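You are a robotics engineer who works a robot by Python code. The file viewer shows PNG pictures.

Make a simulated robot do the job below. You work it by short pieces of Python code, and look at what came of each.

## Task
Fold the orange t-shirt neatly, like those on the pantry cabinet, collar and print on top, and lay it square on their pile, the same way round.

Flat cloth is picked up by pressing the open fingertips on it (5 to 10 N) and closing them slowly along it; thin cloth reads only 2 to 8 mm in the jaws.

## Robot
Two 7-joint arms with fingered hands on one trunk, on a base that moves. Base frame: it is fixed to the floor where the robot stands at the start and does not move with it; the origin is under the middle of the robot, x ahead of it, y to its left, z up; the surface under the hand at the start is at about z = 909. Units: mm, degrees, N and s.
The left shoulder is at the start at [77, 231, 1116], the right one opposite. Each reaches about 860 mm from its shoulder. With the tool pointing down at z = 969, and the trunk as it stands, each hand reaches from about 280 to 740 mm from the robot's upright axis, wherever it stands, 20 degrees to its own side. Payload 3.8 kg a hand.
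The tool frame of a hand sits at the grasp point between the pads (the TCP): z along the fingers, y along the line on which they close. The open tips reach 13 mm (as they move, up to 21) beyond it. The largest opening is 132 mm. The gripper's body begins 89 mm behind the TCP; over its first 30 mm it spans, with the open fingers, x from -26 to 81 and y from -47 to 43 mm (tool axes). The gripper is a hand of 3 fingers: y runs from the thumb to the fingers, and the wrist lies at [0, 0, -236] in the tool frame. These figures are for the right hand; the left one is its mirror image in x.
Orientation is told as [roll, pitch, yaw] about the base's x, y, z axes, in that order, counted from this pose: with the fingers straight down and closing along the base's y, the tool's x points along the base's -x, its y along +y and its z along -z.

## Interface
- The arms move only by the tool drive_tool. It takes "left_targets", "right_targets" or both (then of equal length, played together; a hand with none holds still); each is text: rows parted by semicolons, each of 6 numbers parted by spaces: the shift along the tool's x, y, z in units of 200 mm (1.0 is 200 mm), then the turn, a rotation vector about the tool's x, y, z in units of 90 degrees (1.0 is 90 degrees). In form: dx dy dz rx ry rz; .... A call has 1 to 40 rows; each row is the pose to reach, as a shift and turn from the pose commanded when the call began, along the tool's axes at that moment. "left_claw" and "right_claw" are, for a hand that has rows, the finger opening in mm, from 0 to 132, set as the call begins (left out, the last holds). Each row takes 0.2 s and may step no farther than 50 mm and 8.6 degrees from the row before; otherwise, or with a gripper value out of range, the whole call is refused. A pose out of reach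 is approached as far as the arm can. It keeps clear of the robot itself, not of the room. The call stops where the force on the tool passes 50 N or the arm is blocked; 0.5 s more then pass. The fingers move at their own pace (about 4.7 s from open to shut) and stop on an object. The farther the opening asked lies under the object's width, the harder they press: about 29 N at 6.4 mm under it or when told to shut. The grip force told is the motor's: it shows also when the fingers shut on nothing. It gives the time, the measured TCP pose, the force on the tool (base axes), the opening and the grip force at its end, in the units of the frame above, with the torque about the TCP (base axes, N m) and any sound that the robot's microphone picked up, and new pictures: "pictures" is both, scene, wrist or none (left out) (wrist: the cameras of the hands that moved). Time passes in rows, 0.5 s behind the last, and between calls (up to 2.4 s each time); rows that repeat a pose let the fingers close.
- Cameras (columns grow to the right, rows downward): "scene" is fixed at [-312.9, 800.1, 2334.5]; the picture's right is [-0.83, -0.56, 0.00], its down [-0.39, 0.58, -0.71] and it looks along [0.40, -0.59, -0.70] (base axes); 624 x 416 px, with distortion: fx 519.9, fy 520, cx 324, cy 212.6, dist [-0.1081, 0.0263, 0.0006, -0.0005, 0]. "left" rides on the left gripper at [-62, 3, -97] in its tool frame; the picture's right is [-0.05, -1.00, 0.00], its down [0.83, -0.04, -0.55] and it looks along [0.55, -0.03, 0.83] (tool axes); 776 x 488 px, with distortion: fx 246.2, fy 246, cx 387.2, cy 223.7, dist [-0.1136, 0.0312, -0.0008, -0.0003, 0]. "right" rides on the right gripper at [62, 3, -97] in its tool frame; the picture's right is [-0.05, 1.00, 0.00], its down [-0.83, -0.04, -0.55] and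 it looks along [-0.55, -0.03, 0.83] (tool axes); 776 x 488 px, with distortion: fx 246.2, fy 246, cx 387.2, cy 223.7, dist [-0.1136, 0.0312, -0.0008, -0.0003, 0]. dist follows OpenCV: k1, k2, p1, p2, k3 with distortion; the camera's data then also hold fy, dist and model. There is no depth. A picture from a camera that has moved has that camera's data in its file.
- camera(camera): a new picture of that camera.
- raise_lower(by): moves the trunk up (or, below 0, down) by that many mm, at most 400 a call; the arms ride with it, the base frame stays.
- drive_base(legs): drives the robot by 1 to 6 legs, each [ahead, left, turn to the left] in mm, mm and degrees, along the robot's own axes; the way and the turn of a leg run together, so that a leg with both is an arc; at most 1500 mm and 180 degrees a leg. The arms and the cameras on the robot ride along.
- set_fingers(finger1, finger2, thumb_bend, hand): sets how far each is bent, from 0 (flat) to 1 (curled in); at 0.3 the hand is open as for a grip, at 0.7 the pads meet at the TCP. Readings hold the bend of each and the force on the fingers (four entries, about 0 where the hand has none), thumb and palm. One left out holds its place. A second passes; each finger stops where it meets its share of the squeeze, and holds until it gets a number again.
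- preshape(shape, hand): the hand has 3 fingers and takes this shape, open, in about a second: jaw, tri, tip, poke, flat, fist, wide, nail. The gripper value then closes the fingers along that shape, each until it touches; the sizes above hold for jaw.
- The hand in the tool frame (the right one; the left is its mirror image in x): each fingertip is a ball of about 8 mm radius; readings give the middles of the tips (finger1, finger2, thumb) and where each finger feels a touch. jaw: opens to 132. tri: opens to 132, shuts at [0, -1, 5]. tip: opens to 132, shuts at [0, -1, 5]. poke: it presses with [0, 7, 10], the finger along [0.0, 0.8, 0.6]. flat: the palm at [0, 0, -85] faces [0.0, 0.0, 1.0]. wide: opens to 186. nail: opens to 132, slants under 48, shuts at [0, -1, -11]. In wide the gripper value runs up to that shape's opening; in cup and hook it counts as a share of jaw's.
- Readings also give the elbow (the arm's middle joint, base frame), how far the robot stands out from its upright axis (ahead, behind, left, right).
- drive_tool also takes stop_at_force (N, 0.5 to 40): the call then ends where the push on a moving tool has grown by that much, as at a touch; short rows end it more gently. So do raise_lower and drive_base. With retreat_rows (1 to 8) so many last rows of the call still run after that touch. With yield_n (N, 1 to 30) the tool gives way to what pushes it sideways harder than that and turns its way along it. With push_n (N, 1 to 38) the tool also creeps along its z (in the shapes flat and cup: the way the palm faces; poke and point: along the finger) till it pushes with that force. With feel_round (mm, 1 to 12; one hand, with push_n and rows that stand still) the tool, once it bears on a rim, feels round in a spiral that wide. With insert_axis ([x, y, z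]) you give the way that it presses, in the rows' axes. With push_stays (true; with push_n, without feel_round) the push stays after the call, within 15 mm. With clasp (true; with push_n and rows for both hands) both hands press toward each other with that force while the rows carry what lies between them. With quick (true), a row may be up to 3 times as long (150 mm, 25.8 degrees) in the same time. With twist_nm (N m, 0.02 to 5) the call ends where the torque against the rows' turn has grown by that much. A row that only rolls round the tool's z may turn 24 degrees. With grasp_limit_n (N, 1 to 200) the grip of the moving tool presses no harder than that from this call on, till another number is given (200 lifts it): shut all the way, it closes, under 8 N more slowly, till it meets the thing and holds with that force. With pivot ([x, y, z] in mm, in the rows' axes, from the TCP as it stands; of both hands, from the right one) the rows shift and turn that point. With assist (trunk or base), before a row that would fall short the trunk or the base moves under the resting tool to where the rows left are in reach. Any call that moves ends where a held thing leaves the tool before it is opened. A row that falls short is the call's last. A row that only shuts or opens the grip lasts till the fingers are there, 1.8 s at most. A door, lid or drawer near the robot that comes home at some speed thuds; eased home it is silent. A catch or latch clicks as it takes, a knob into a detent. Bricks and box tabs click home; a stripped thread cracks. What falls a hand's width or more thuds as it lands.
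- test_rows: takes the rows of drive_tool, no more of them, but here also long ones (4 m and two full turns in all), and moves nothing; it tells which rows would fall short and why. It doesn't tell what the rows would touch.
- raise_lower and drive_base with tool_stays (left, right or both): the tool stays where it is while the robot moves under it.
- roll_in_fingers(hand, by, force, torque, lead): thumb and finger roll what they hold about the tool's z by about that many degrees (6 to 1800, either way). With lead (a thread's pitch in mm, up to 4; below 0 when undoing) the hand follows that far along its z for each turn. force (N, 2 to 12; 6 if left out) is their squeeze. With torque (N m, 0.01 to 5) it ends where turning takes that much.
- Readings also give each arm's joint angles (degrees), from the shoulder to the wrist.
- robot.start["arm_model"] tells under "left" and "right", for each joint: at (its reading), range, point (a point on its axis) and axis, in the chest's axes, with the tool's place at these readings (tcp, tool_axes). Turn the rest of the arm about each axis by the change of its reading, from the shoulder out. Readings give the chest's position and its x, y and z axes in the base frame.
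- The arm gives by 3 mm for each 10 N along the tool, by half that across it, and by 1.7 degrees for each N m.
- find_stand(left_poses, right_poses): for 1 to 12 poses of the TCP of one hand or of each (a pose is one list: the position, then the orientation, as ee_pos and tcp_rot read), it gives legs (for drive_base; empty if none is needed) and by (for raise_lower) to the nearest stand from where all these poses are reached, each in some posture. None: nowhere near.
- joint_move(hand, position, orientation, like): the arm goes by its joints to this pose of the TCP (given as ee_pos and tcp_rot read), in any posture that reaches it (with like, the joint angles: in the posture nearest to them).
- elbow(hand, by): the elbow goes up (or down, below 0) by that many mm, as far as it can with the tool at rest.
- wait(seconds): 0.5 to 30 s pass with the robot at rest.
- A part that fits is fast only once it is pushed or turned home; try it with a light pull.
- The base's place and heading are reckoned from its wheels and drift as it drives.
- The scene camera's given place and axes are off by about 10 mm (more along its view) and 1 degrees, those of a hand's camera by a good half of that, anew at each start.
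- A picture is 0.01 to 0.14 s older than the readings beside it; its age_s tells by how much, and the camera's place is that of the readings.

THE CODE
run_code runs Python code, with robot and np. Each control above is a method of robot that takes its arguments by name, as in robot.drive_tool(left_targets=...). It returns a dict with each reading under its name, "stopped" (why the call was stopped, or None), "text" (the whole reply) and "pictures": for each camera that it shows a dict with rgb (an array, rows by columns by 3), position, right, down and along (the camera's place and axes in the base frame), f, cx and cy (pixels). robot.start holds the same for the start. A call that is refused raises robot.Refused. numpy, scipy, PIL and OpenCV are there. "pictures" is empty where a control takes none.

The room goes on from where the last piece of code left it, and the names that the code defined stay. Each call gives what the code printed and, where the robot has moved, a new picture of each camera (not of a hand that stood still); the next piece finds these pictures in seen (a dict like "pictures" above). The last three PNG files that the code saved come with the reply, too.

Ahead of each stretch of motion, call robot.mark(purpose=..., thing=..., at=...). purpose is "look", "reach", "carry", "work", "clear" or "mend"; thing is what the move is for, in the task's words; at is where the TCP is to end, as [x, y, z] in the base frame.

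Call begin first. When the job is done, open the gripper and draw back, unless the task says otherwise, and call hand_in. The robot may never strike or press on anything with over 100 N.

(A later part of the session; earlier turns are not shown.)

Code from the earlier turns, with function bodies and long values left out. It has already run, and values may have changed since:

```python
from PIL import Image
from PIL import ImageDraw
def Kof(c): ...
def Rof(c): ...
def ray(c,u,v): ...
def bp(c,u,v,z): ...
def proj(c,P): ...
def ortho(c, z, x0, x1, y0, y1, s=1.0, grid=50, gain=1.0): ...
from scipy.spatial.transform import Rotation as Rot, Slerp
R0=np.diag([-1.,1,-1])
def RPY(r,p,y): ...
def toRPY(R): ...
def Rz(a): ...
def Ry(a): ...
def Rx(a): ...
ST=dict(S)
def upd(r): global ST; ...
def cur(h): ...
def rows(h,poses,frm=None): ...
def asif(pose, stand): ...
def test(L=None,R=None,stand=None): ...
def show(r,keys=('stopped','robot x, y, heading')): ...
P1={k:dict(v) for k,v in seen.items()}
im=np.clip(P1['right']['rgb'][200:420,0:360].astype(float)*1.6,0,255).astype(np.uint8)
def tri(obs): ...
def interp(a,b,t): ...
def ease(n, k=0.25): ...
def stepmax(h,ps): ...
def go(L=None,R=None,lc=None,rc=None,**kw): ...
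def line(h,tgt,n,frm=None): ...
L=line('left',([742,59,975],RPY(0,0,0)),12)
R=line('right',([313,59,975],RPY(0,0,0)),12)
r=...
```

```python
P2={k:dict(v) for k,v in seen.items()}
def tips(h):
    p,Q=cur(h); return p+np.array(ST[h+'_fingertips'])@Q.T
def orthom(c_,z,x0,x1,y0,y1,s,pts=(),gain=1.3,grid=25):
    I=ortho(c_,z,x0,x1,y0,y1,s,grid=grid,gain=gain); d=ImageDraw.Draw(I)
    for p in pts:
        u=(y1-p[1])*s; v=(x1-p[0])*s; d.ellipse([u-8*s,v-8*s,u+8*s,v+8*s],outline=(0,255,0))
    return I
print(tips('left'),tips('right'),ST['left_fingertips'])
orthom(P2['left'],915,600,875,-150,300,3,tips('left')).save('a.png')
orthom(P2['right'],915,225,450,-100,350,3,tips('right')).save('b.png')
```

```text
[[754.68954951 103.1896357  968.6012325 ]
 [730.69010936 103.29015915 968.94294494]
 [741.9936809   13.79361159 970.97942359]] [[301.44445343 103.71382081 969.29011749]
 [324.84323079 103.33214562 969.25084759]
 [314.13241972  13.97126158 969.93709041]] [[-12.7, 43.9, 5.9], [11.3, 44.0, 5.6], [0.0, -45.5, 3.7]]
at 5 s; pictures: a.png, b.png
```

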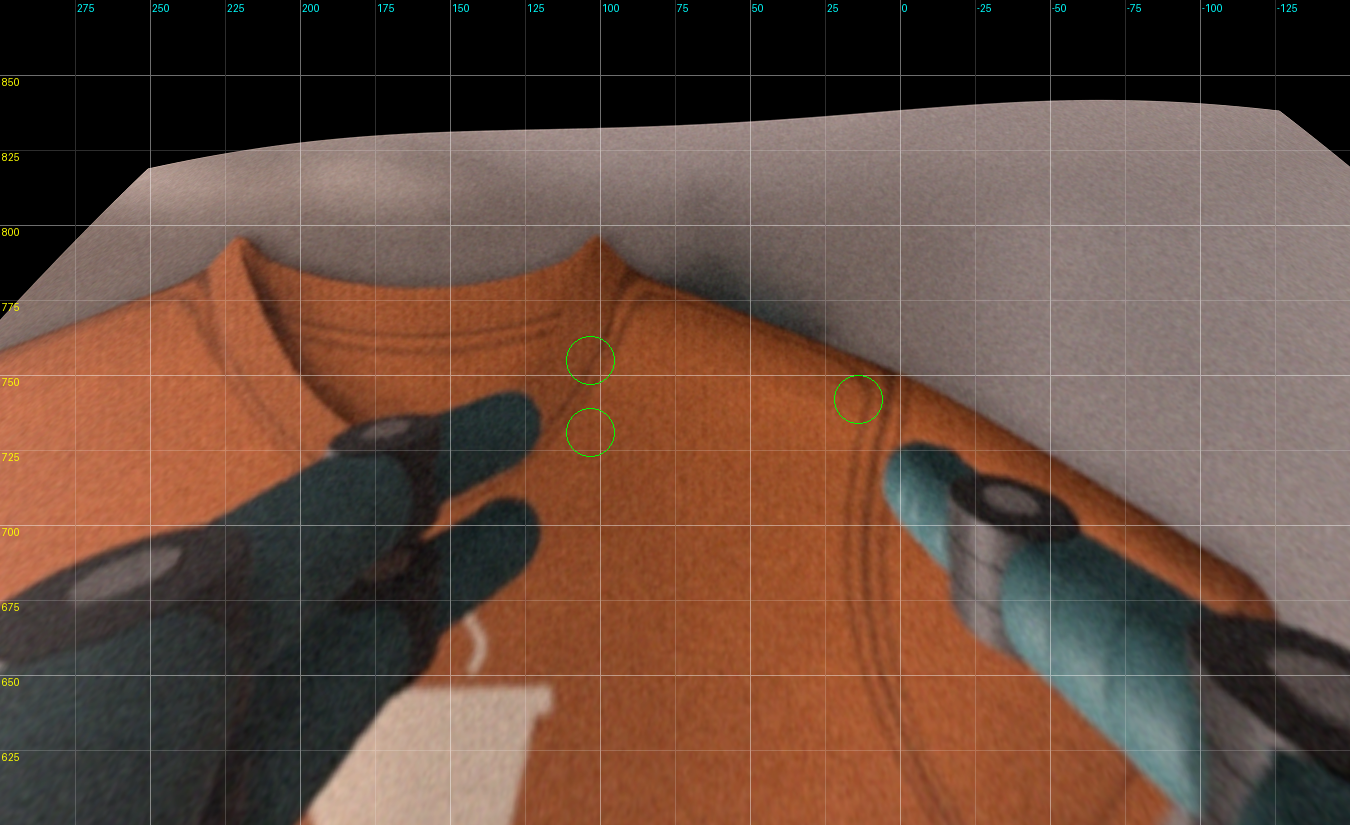

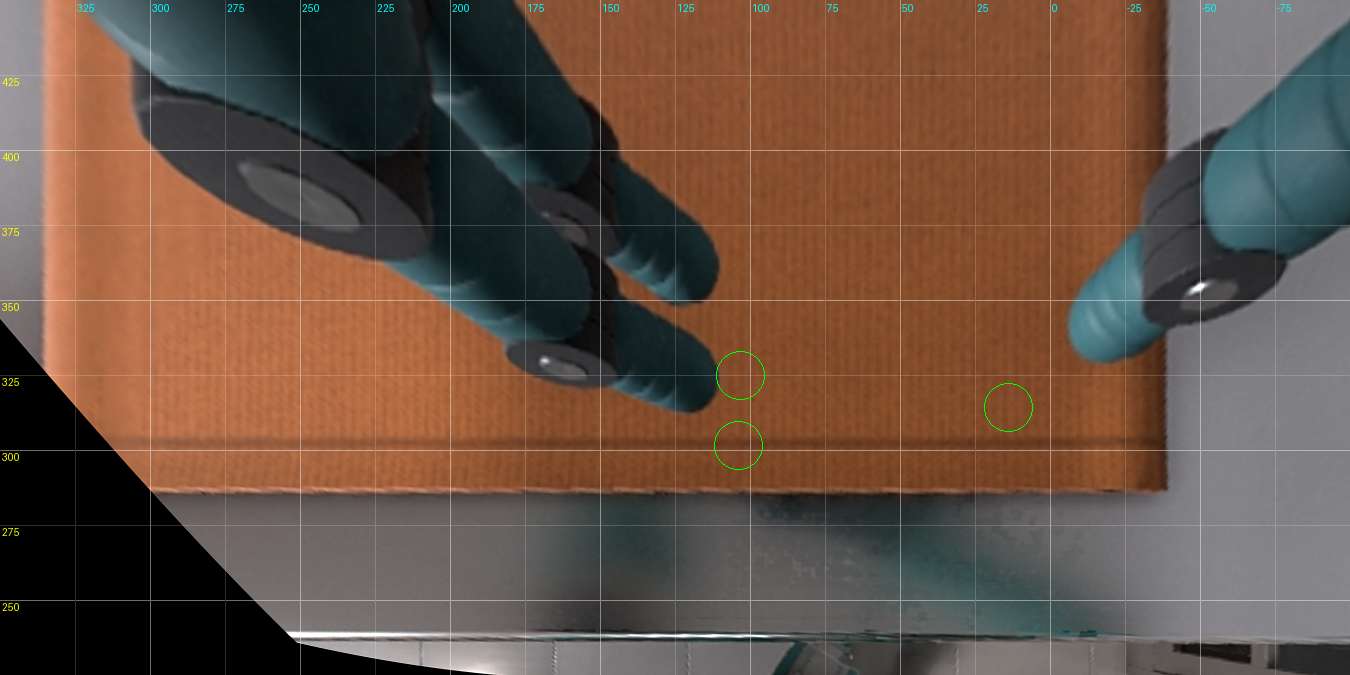

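```python
def tipview(c_,T,box=(230,140,560,280),s=5):
    im=np.clip(c_['rgb'][box[1]:box[3],box[0]:box[2]].astype(float)*1.5,0,255).astype(np.uint8)
    I=Image.fromarray(im).resize(((box[2]-box[0])*s,(box[3]-box[1])*s),Image.BICUBIC); d=ImageDraw.Draw(I)
    for p in T:
        v=p-c_['position']; v/=np.linalg.norm(v); a=np.cross(v,[1,0,0]); a/=np.linalg.norm(a); b=np.cross(v,a)
        pts=[(proj(c_,p+8*(np.cos(t)*a+np.sin(t)*b))+.5-box[:2])*s for t in np.linspace(0,2*np.pi,30)]
        d.line([tuple(q) for q in pts],fill=(0,255,0))
    return I
tipview(P2['left'],tips('left')).save('a.png'); tipview(P2['right'],tips('right')).save('b.png')
```

```text
at 5 s; pictures: a.png, b.png
```

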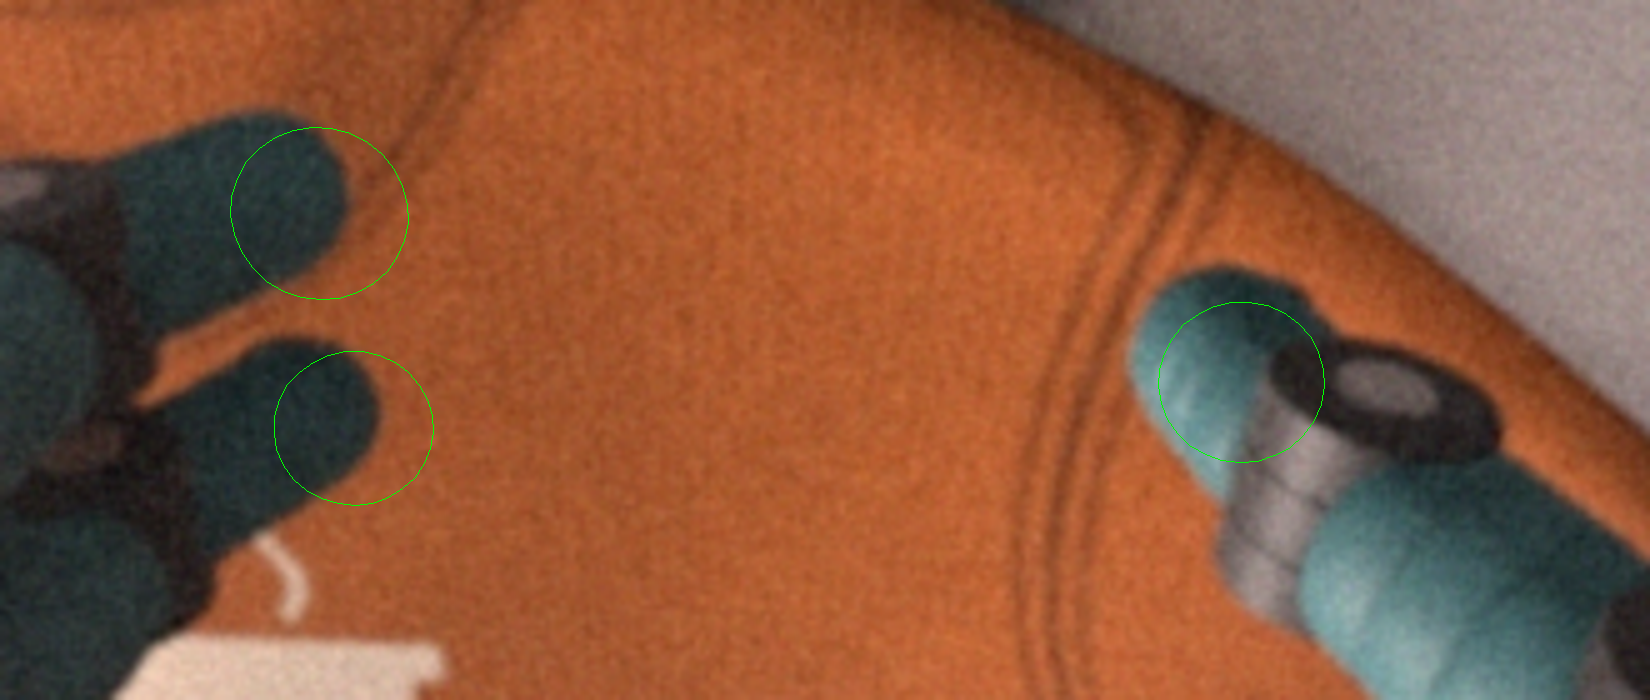

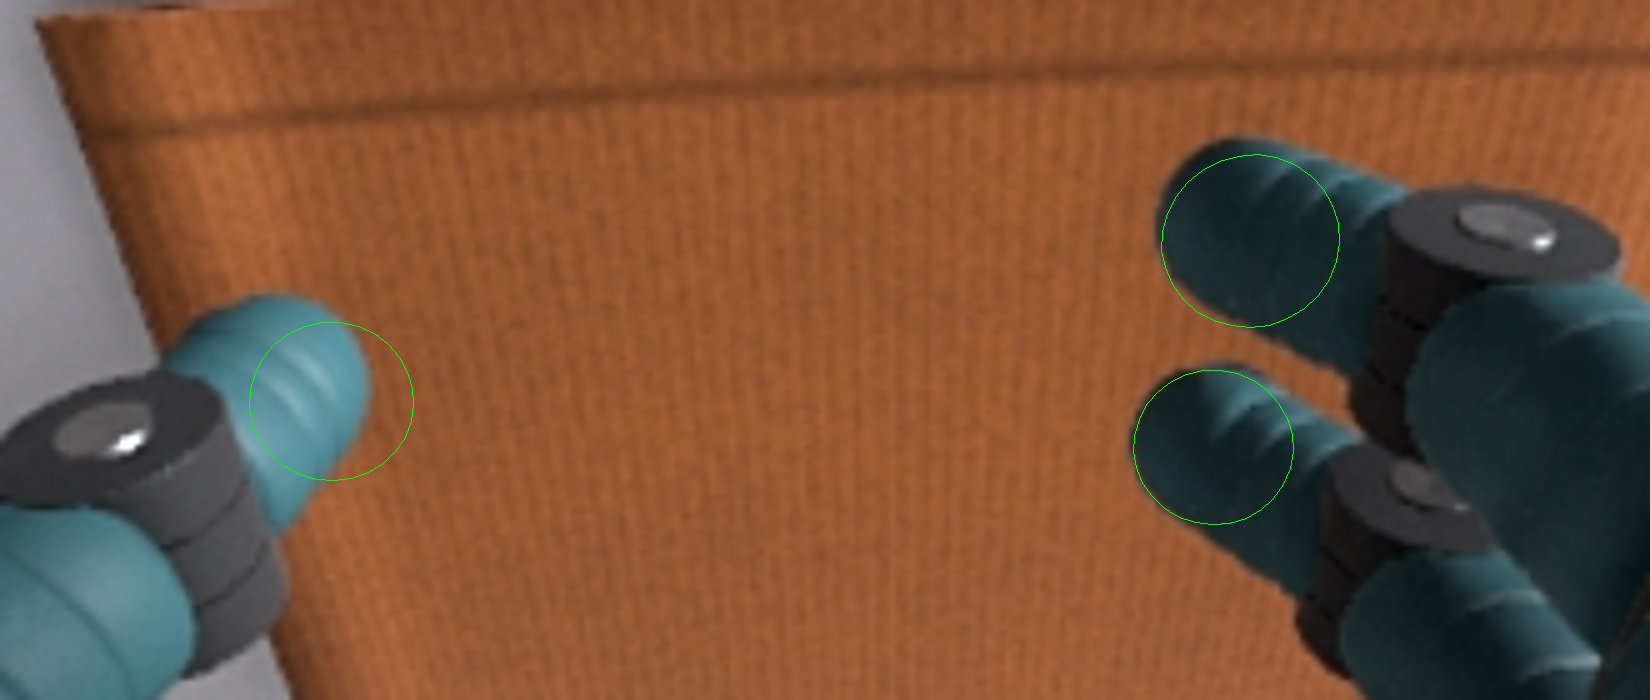

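```python
CORR={'left':np.array([2.0,-4.1,0]),'right':np.array([-2.0,2.3,0])}
NOMR={'left':np.array([[-0.05,-1,0],[0.83,-0.04,-0.55],[0.55,-0.03,0.83]]),'right':np.array([[-0.05,1,0],[-0.83,-0.04,-0.55],[-0.55,-0.03,0.83]])}
def fix(c_,h):
    c2=dict(c_); Q=Rof(c_).T@NOMR[h]; c2['position']=np.array(c_['position'])+Q@CORR[h]; return c2
def grab(): return {k:(fix(v,k) if k!='scene' else dict(v)) for k,v in seen.items()}
L=line('left',([741,59,935],RPY(0,0,0)),4); R=line('right',([310,52,935],RPY(0,0,0)),4)
r=go(L,R,66,66)
r=go([cur('left')]*7,[cur('right')]*7,push_n=7)
print(r['text'][:300])
```

```text
t 6.3 {'stopped': None}
  left [741.4, 58.7, 935.1] [-0.1, 0.0, -0.1] F [0.3, 0.1, 0.0] open 65.5 grip 0.0 ff [0.0, 0.1, 0.0, 0.0, 0.1, 0.0] 
     q [126.7, 70.8, -109.7, 63.2, -63.6, 81.5, -41.5] elb [526.0, 264.1, 1201.9]
  right [309.8, 51.4, 935.7] [0.3, 0.1, 0.1] F [0.0, -0.5, 0.5] open 65.0 grip 0.0 ff [0.1, 0.1, 0.0, 0.1, 0.1, 0.0] 
     q [150.3, 20.3, -92.5, 107.7, -59.8, 64.2, 163.5] elb [208.9, -207.0, 1287.1]
t 8.0 {'stopped': None}
  left [741.5, 59.0, 927.1] [0.4, -0.1, -0.1] F [0.9, -0.1, 7.1] open 65.7 grip 0.0 ff [0.1, 0.1, 0.1, 0.0, 0.0, 0.1] 
     q [125.9, 70.5, -109.7, 63.3, -64.0, 80.8, -41.3] elb [527.0, 262.0, 1199.0]
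  right [309.5, 52.2, 926.4] [0.5, 0.0, 0.0] F [0.1, -0.5, 7.6] open 65.5 grip 0.1 ff [0.0, 0.0, 0.1, 0.1, 0.0, 0.1] 
     q [149.7, 19.6, -93.3, 108.0, -60.9, 63.0, 164.2] elb [212.1, -205.1, 1283.0]
time_s: 8.0
left_ee_pos: [741.5, 59.0, 927.1]
left_tcp_rot: [0.4, -0.1, -0.1]
left_force: [0.9, -0.1, 7.1]
left_mean force: [0.58, -0.02, 4.21]
left_moment: [0.32, -0.05, -0.03]
left_opening: 65.7
left_finger_force: 0.0
left_shape: jaw
left_bend: [0.5, 0.5, 0.5]
left_finger forces: [0.1, 0.1, 0.1, 0
at 8 s; pictures: scene, right, left
```

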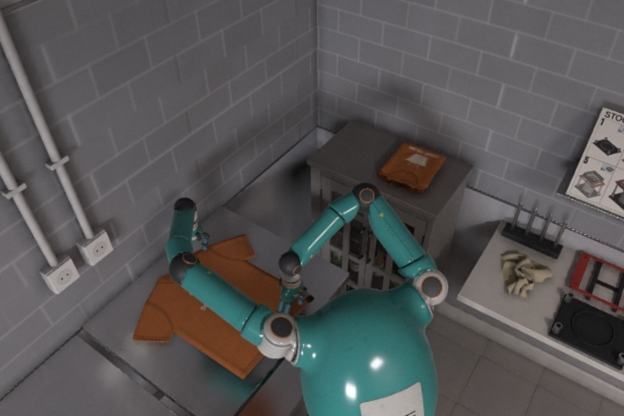

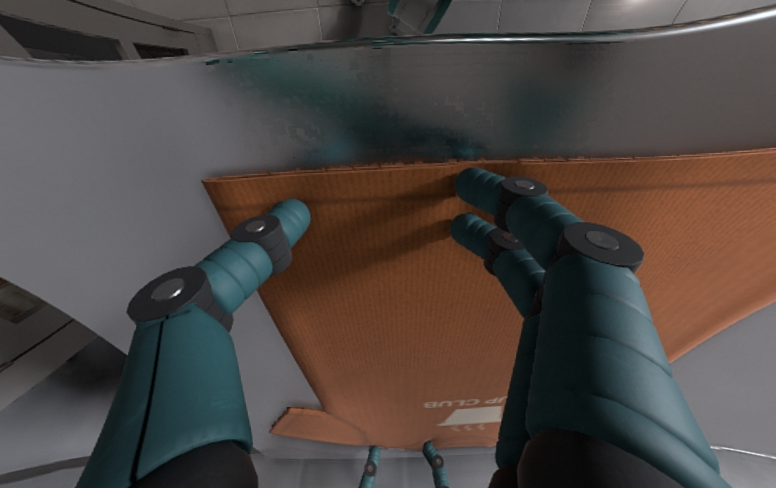

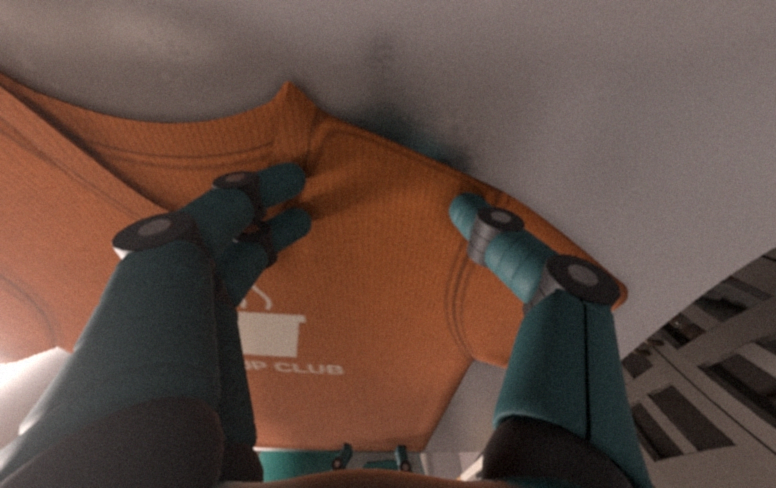

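```python
print(ST['left_moment'],ST['right_moment'],tips('left'),tips('right'))
def rolled(h,a): p,Q=cur(h); return p,Rx(a)@Q
aR=1.6 if ST['right_moment'][0]>0.2 else 0.8
r=go([rolled('left',1.8)]*4,[rolled('right',aR)]*4,push_n=8)
print(ST['left_moment'],ST['right_moment'],tips('left'),tips('right'))
```

```text
[0.32, -0.05, -0.03] [0.03, 0.01, 0.01] [[752.38016309 100.01637643 922.20521542]
 [728.98144754 100.75719894 922.16926161]
 [741.13528527  17.43090829 922.60916516]] [[298.3         93.34381302 921.55885861]
 [321.8         93.14905656 920.95713615]
 [309.5         10.0382583  921.83190013]]
t 9.2 {'stopped': None}
  left [741.3, 58.5, 926.9] [1.4, -0.3, -0.1] F [0.9, 0.9, 6.9] open 65.8 grip 0.1 ff [0.0, 0.0, 0.0, 0.0, 0.0, 0.0] 
     q [126.0, 69.8, -110.0, 62.9, -64.5, 81.4, -40.9] elb [527.0, 258.0, 1198.9]
  right [309.7, 52.0, 926.4] [0.9, 0.1, 0.0] F [-0.1, 0.0, 8.3] open 66.0 grip 0.1 ff [0.1, 0.0, 0.1, 0.0, 0.0, 0.1] 
     q [149.4, 19.9, -93.2, 108.1, -60.9, 62.8, 164.0] elb [212.0, -208.0, 1282.0]
[-0.21, 0.04, 0.01] [-0.17, 0.07, -0.01] [[752.19356823  99.59585815 922.75987749]
 [728.79505645 100.3364884  922.65445823]
 [740.95490584  17.01557229 921.68337583]] [[298.4920692   93.17660765 921.86576687]
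 [321.99098086  92.98605671 921.22168513]
 [309.69151364   9.87117684 921.53767676]]
at 9 s; pictures: scene
```

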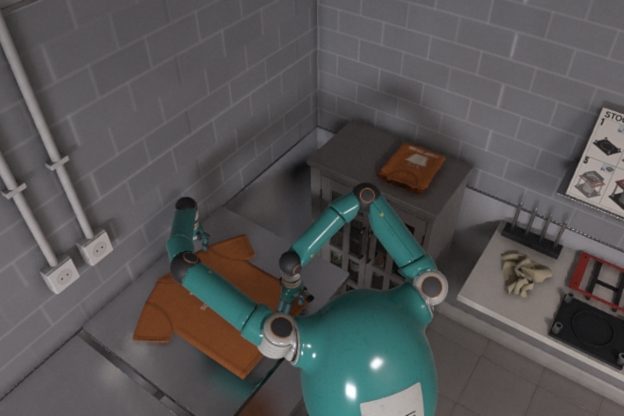

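```python
r=go([rolled('left',-0.6)]*14,[rolled('right',-0.6)]*14,0,0,push_n=8)
print(ST['left_moment'],ST['right_moment'],ST['left_fingertips'],ST['right_fingertips'])
def wz(h,name,box=(230,110,560,300),s=5,c_=None,gain=1.4):
    c_=c_ or robot.camera(camera=h)['pictures'][h]
    im=np.clip(c_['rgb'][box[1]:box[3],box[0]:box[2]].astype(float)*gain,0,255).astype(np.uint8)
    Image.fromarray(im).resize(((box[2]-box[0])*s,(box[3]-box[1])*s),Image.BICUBIC).save(name); return c_
wz('left','a.png',s=4); _=wz('right','b.png',s=4)
```

```text
t 12.5 {'stopped': None}
  left [741.0, 59.8, 927.8] [1.2, -0.5, 0.0] F [-0.4, 1.4, 9.1] open 1.6 grip 9.9 ff [0.0, 0.1, 0.0, 0.0, 0.0, 0.0] 
     q [126.1, 70.3, -109.9, 63.5, -64.7, 81.1, -40.7] elb [527.1, 261.2, 1199.0]
  right [309.9, 53.3, 927.9] [0.9, -0.3, 0.5] F [0.6, 1.4, 8.0] open 0.0 grip 15.5 ff [0.1, 0.0, 0.0, 0.0, 0.0, 0.0] 
     q [149.6, 19.9, -93.1, 108.2, -61.1, 62.7, 163.8] elb [210.9, -207.1, 1283.1]
[0.01, -0.05, 0.01] [0.03, 0.0, -0.01] [[-12.0, 7.7, 5.0], [12.2, 8.1, 5.8], [-0.1, -13.1, 4.6]] [[12.2, 5.8, 5.7], [-12.3, 5.3, 5.8], [1.2, -12.3, 4.7]]
at 13 s; pictures: scene, right, left, a.png, b.png
```

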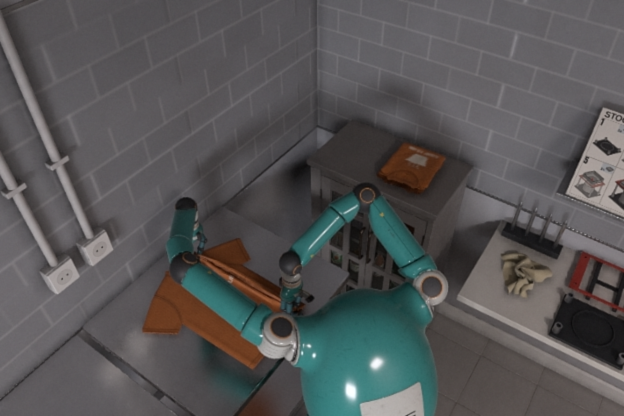

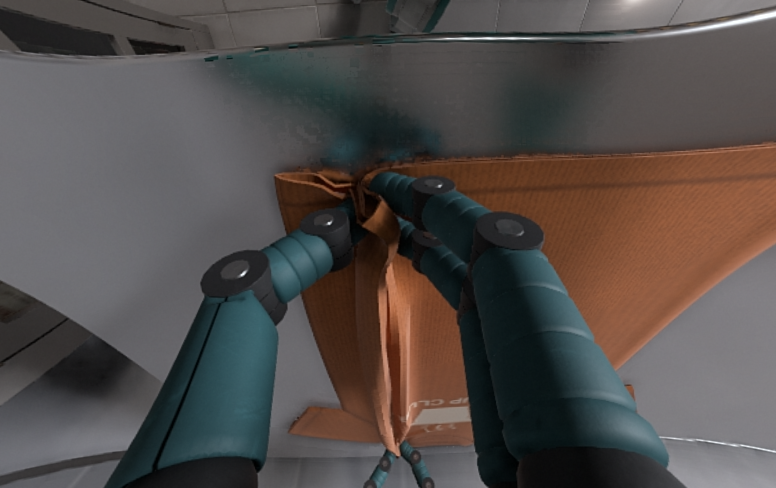

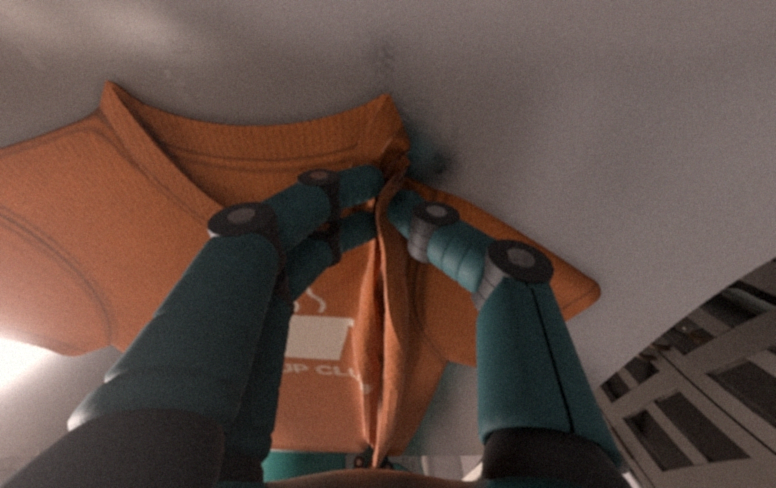

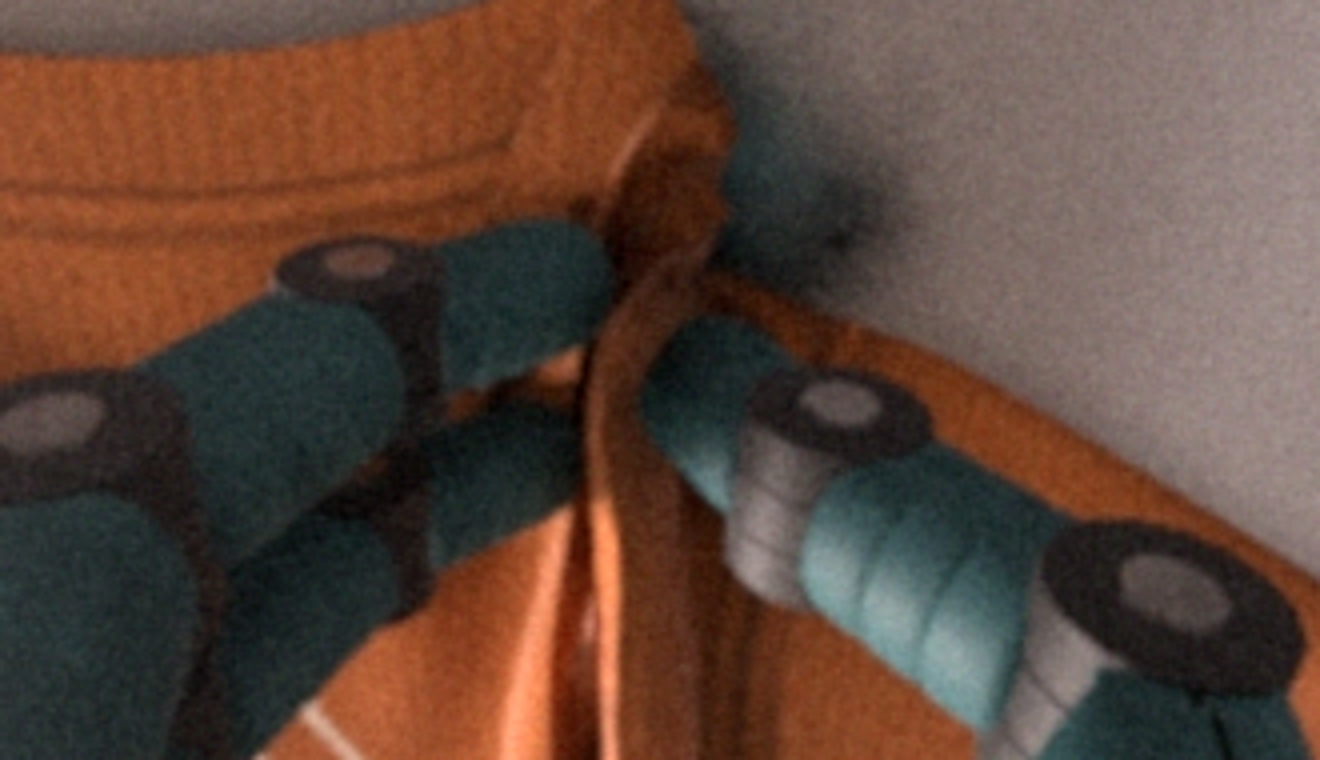

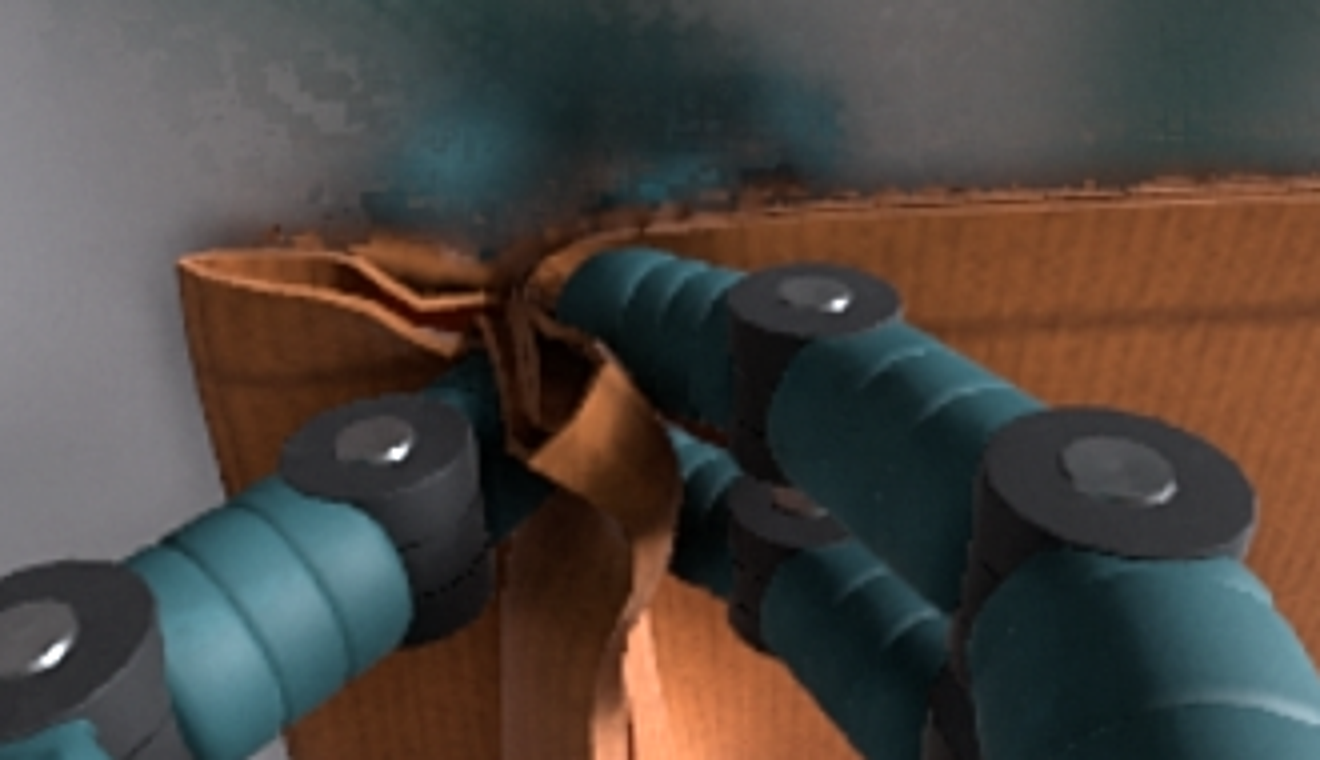

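```python
robot.mark(purpose='work',thing='orange t-shirt',at=[560,60,1340])
L=line('left',([738,59,1010],RPY(0,0,0)),7); R=line('right',([307,53,1010],RPY(0,0,0)),7)
r=go(L,R)
wz('left','a.png',s=4); _=wz('right','b.png',s=4)
```

```text
t 15.1 {'stopped': None}
  left [738.9, 58.5, 1005.7] [-0.1, 0.5, -0.1] F [-0.2, 0.2, -0.2] open 0.9 grip 28.9 ff [0.0, 0.0, 0.0, 0.0, 0.1, 0.1] 
     q [132.0, 70.1, -106.9, 57.9, -63.7, 91.2, -43.2] elb [518.9, 258.1, 1224.2]
  right [307.1, 52.1, 1005.4] [-0.2, 0.5, -0.4] F [0.5, 0.2, 0.1] open 0.0 grip 28.9 ff [0.0, 0.0, 0.0, 0.0, 0.0, 0.0] 
     q [154.5, 23.8, -86.7, 103.9, -52.5, 72.8, 160.1] elb [187.0, -210.0, 1314.0]
at 15 s; pictures: scene, right, left, a.png, b.png
```

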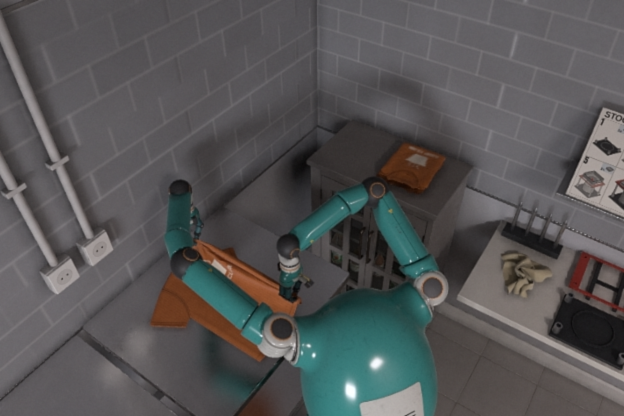

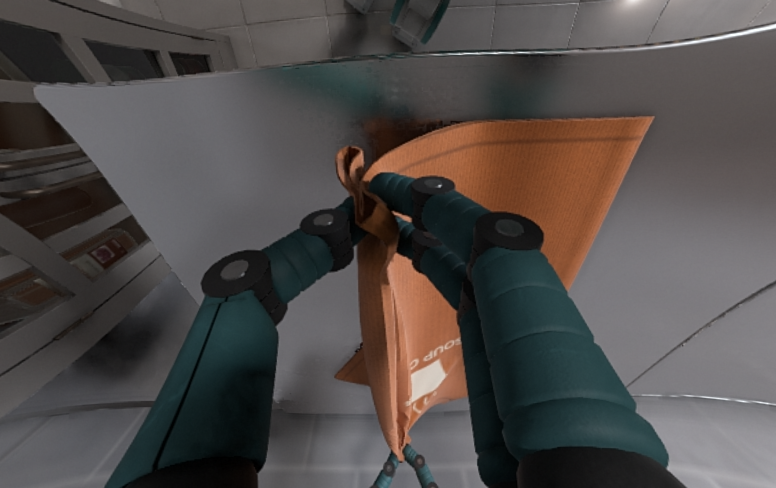

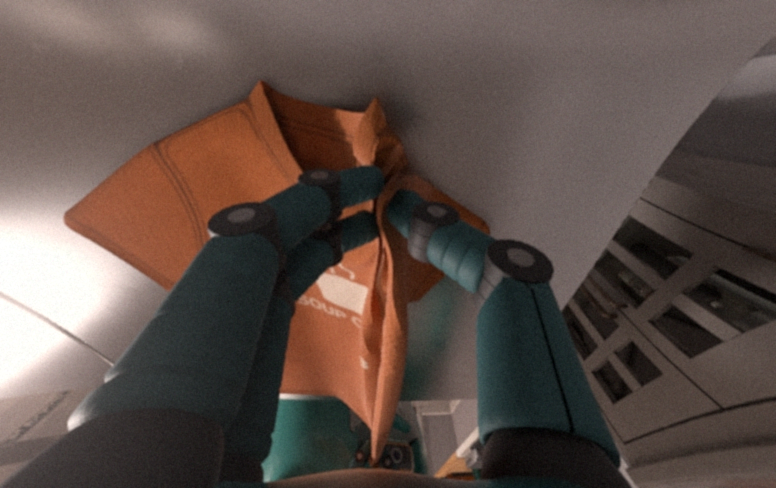

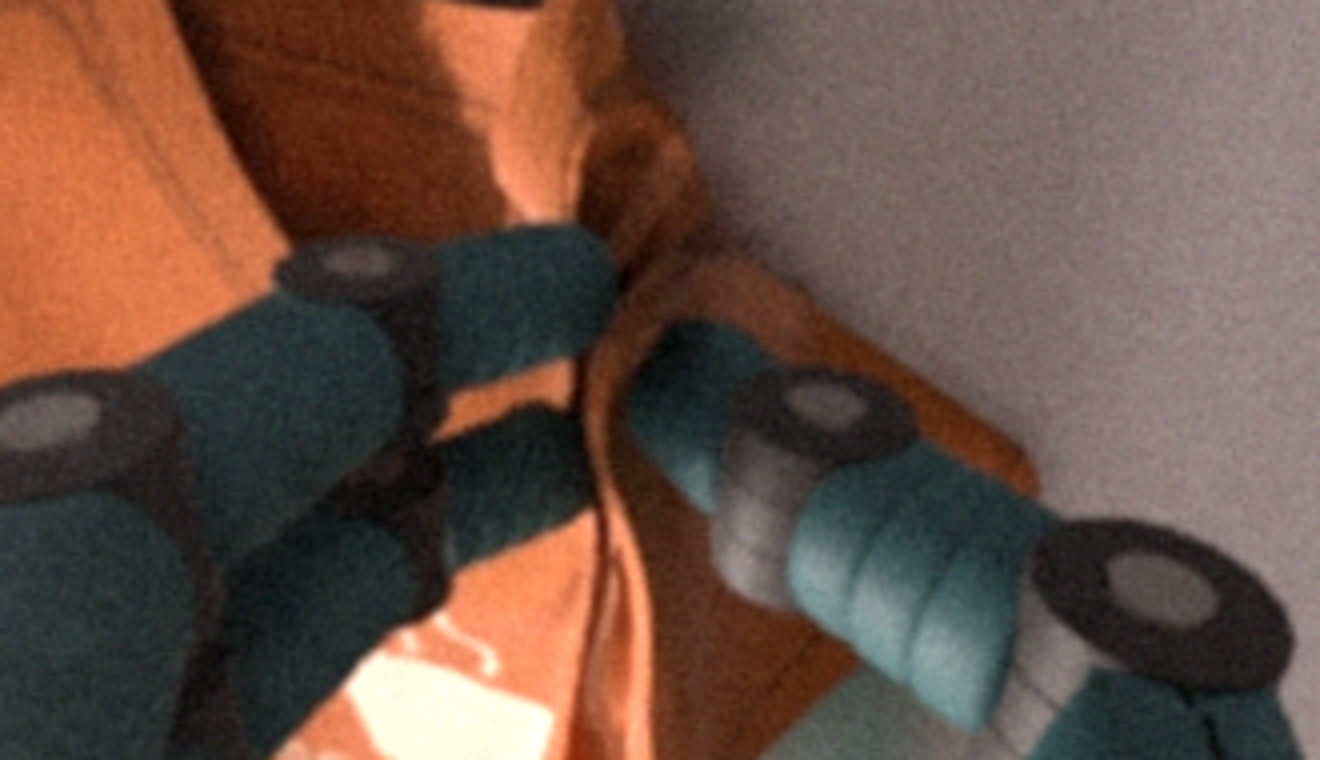

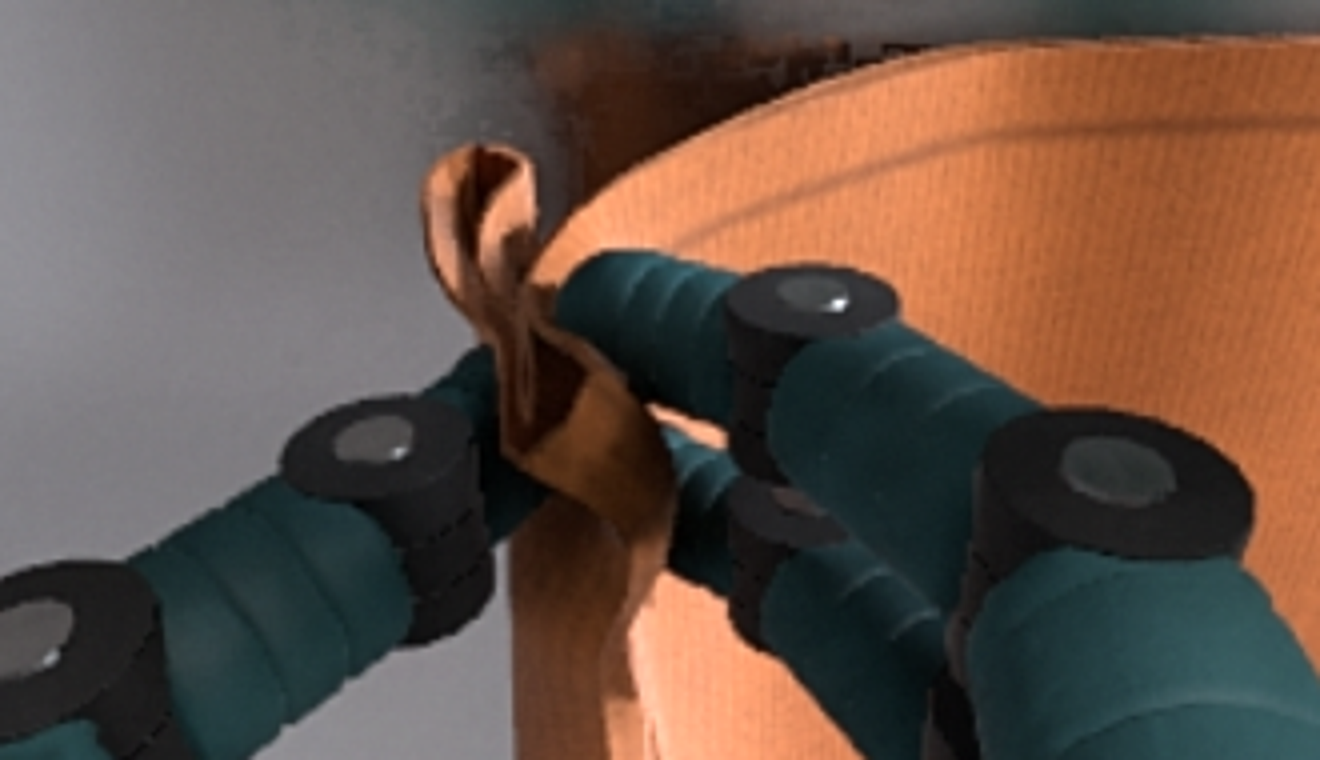

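```python
D=432
def pair(cx,cy,z,th,ph,D_=None):
    D_=D_ or D
    u=Rz(th)@np.array([1.,0,0]); Q=Rz(th)@Rx(ph)@R0; c0=np.array([cx,cy,z],float)
    return (c0+u*D_/2,Q),(c0-u*D_/2,Q)
def pairs(ks):
    ps=[pair(*k) for k in ks]; return [p[0] for p in ps],[p[1] for p in ps]
a=np.array([523,55.3,1005.5,0.85,0]); b=np.array([445,-120,1335,55,-40])
ks=[a+(b-a)*np.array([t,t,t,t,t**1.3]) for t in ease(20)]
L,R=pairs(ks); print(stepmax('left',L),stepmax('right',R)); print(test(L,R))
```

```text
(np.float64(25.759497959768954), np.float64(4.719541718030234)) (np.float64(32.48955833757346), np.float64(4.719541718030234))
every row is in reach
left fingertips at the last pose, as now bent (base frame): [[574.0, 66.0, 1326.0], [560.0, 46.0, 1326.0], [577.0, 49.0, 1338.0]]
right fingertips at the last pose, as now bent (base frame): [[315.0, -306.0, 1330.0], [328.0, -286.0, 1329.0], [329.0, -302.0, 1340.0]]
at 15 s; pictures: scene
```

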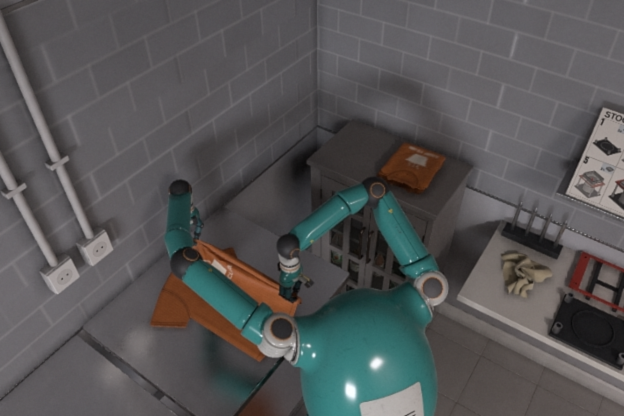

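```python
r=go(L,R)
def sz(name,box=(100,120,400,400),s=5,gain=1.5):
    c_=robot.camera(camera='scene')['pictures']['scene']
    im=np.clip(c_['rgb'][box[1]:box[3],box[0]:box[2]].astype(float)*gain,0,255).astype(np.uint8)
    Image.fromarray(im).resize(((box[2]-box[0])*s,(box[3]-box[1])*s),Image.BICUBIC).save(name); return c_
_=sz('a.png',box=(130,80,430,360),s=4)
```

```text
t 19.7 {'stopped': None}
  left [568.9, 55.4, 1334.1] [-40.0, -0.4, 55.0] F [0.5, -0.3, -0.5] open 1.0 grip 28.5 ff [0.0, 0.0, 0.0, 0.1, 0.1, 0.0] 
     q [158.6, 83.6, -72.1, 92.3, -81.5, 107.7, 44.2] elb [455.8, 350.2, 1300.9]
  right [321.1, -296.0, 1336.3] [-40.4, 0.1, 54.9] F [0.2, 2.2, -0.5] open 0.0 grip 28.7 ff [0.0, 0.0, 0.0, 0.1, 0.0, 0.1] 
     q [160.0, 65.7, -71.5, 90.6, -81.4, 106.3, 60.2] elb [5.0, -358.1, 1342.0]
at 20 s; pictures: scene, right, left, a.png
```

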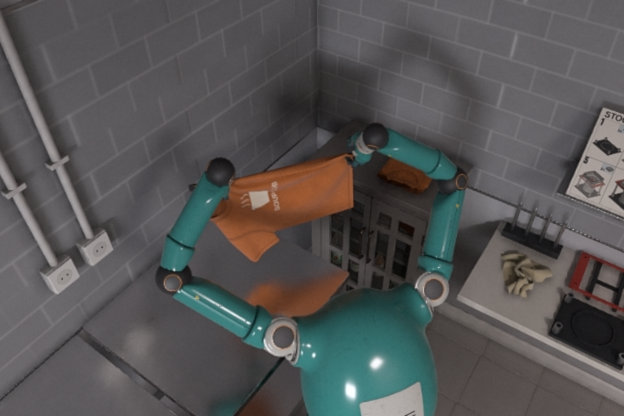

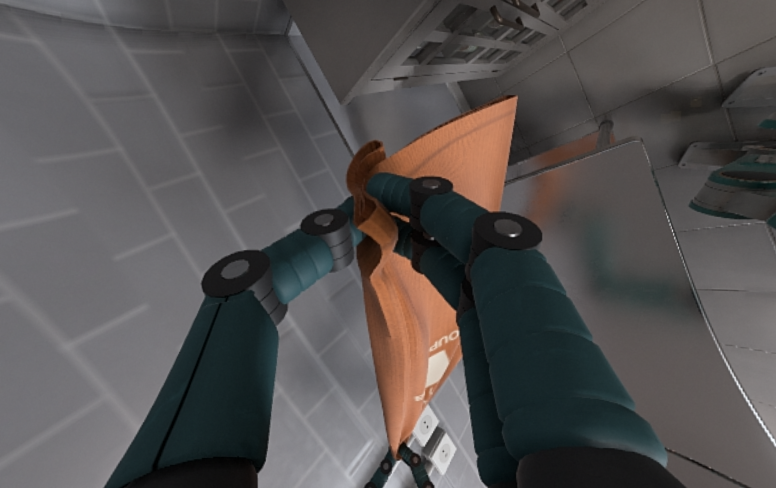

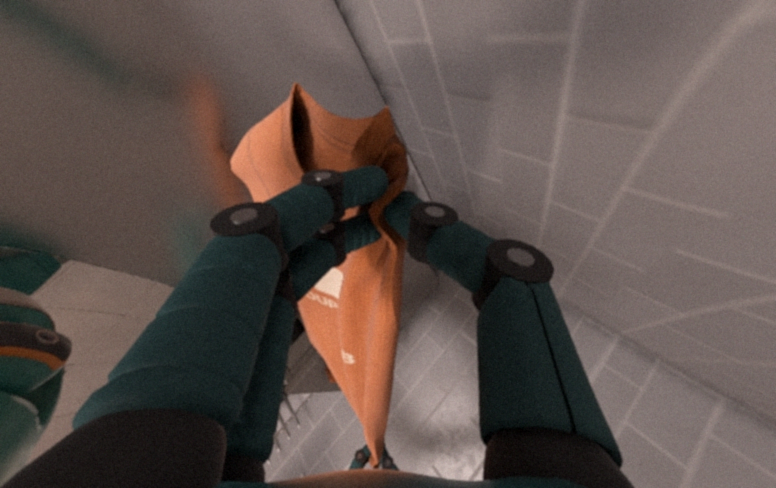

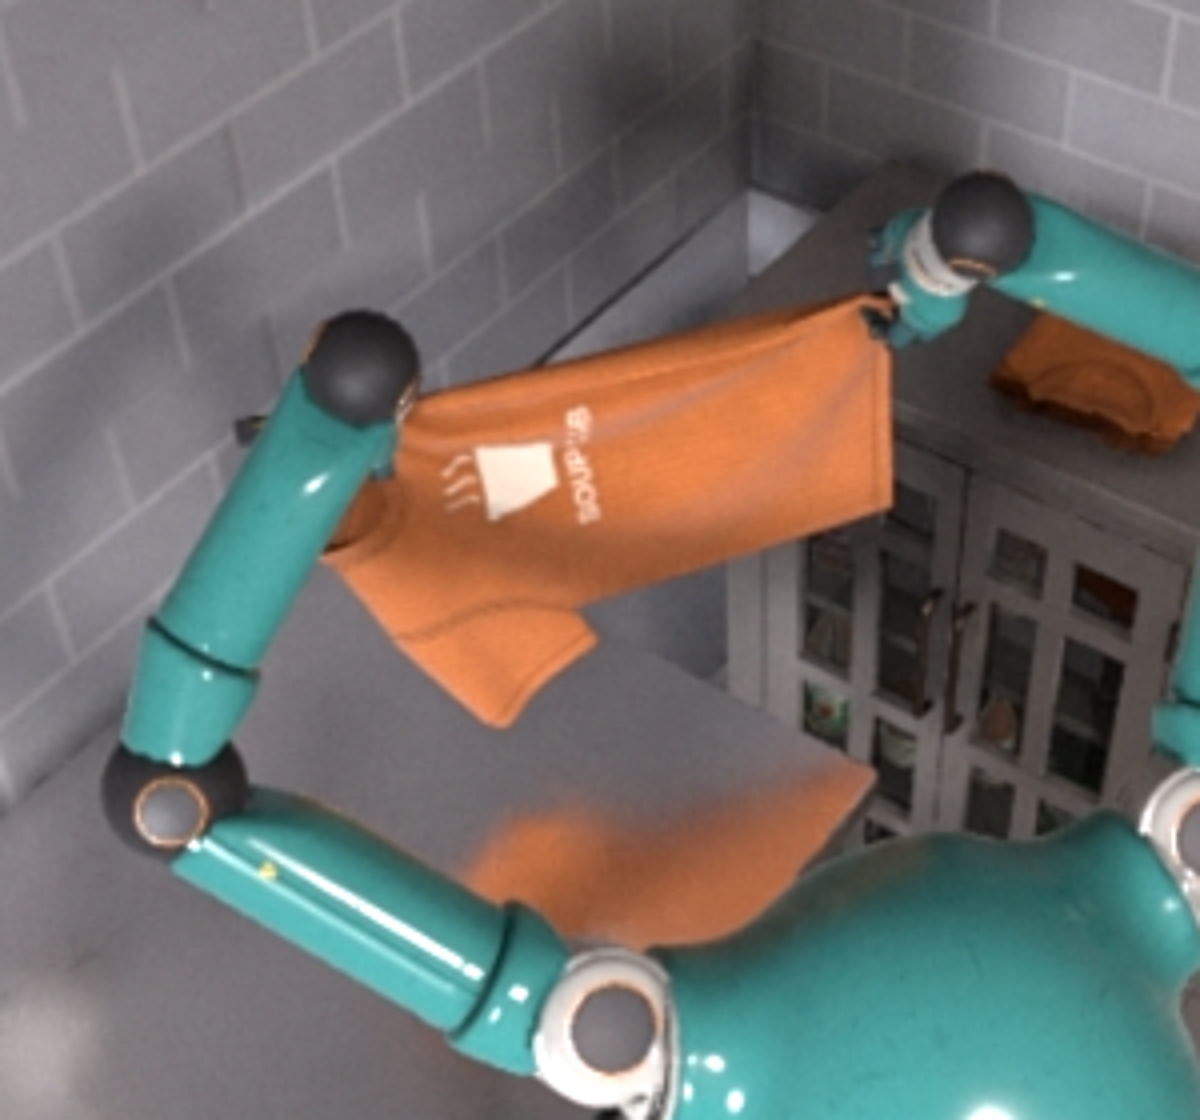

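```python
r=show(robot.drive_base(legs=[[0,0,35.2]]))
_=sz('a.png',box=(80,120,380,400),s=4)
```

```text
t 22.5 {'stopped': None, 'robot x, y, heading': [13.3, 102.2, 0.2]}
  left [490.0, 387.0, 1333.5] [-39.9, -0.4, 90.6] F [0.4, 0.1, -0.5] open 1.0 grip 28.7 ff [0.1, 0.0, 0.0, 0.0, 0.1, 0.1] 
     q [158.7, 83.7, -72.1, 92.5, -81.4, 107.7, 44.3] elb [226.9, 560.0, 1301.0]
  right [494.6, -42.8, 1335.5] [-40.4, 0.1, 91.0] F [-1.6, 1.5, -0.4] open 0.0 grip 29.0 ff [0.0, 0.1, 0.0, 0.0, 0.0, 0.0] 
     q [159.9, 65.9, -71.4, 90.8, -81.3, 106.1, 59.9] elb [274.1, -279.0, 1340.9]
at 23 s; pictures: scene, right, left, a.png
```

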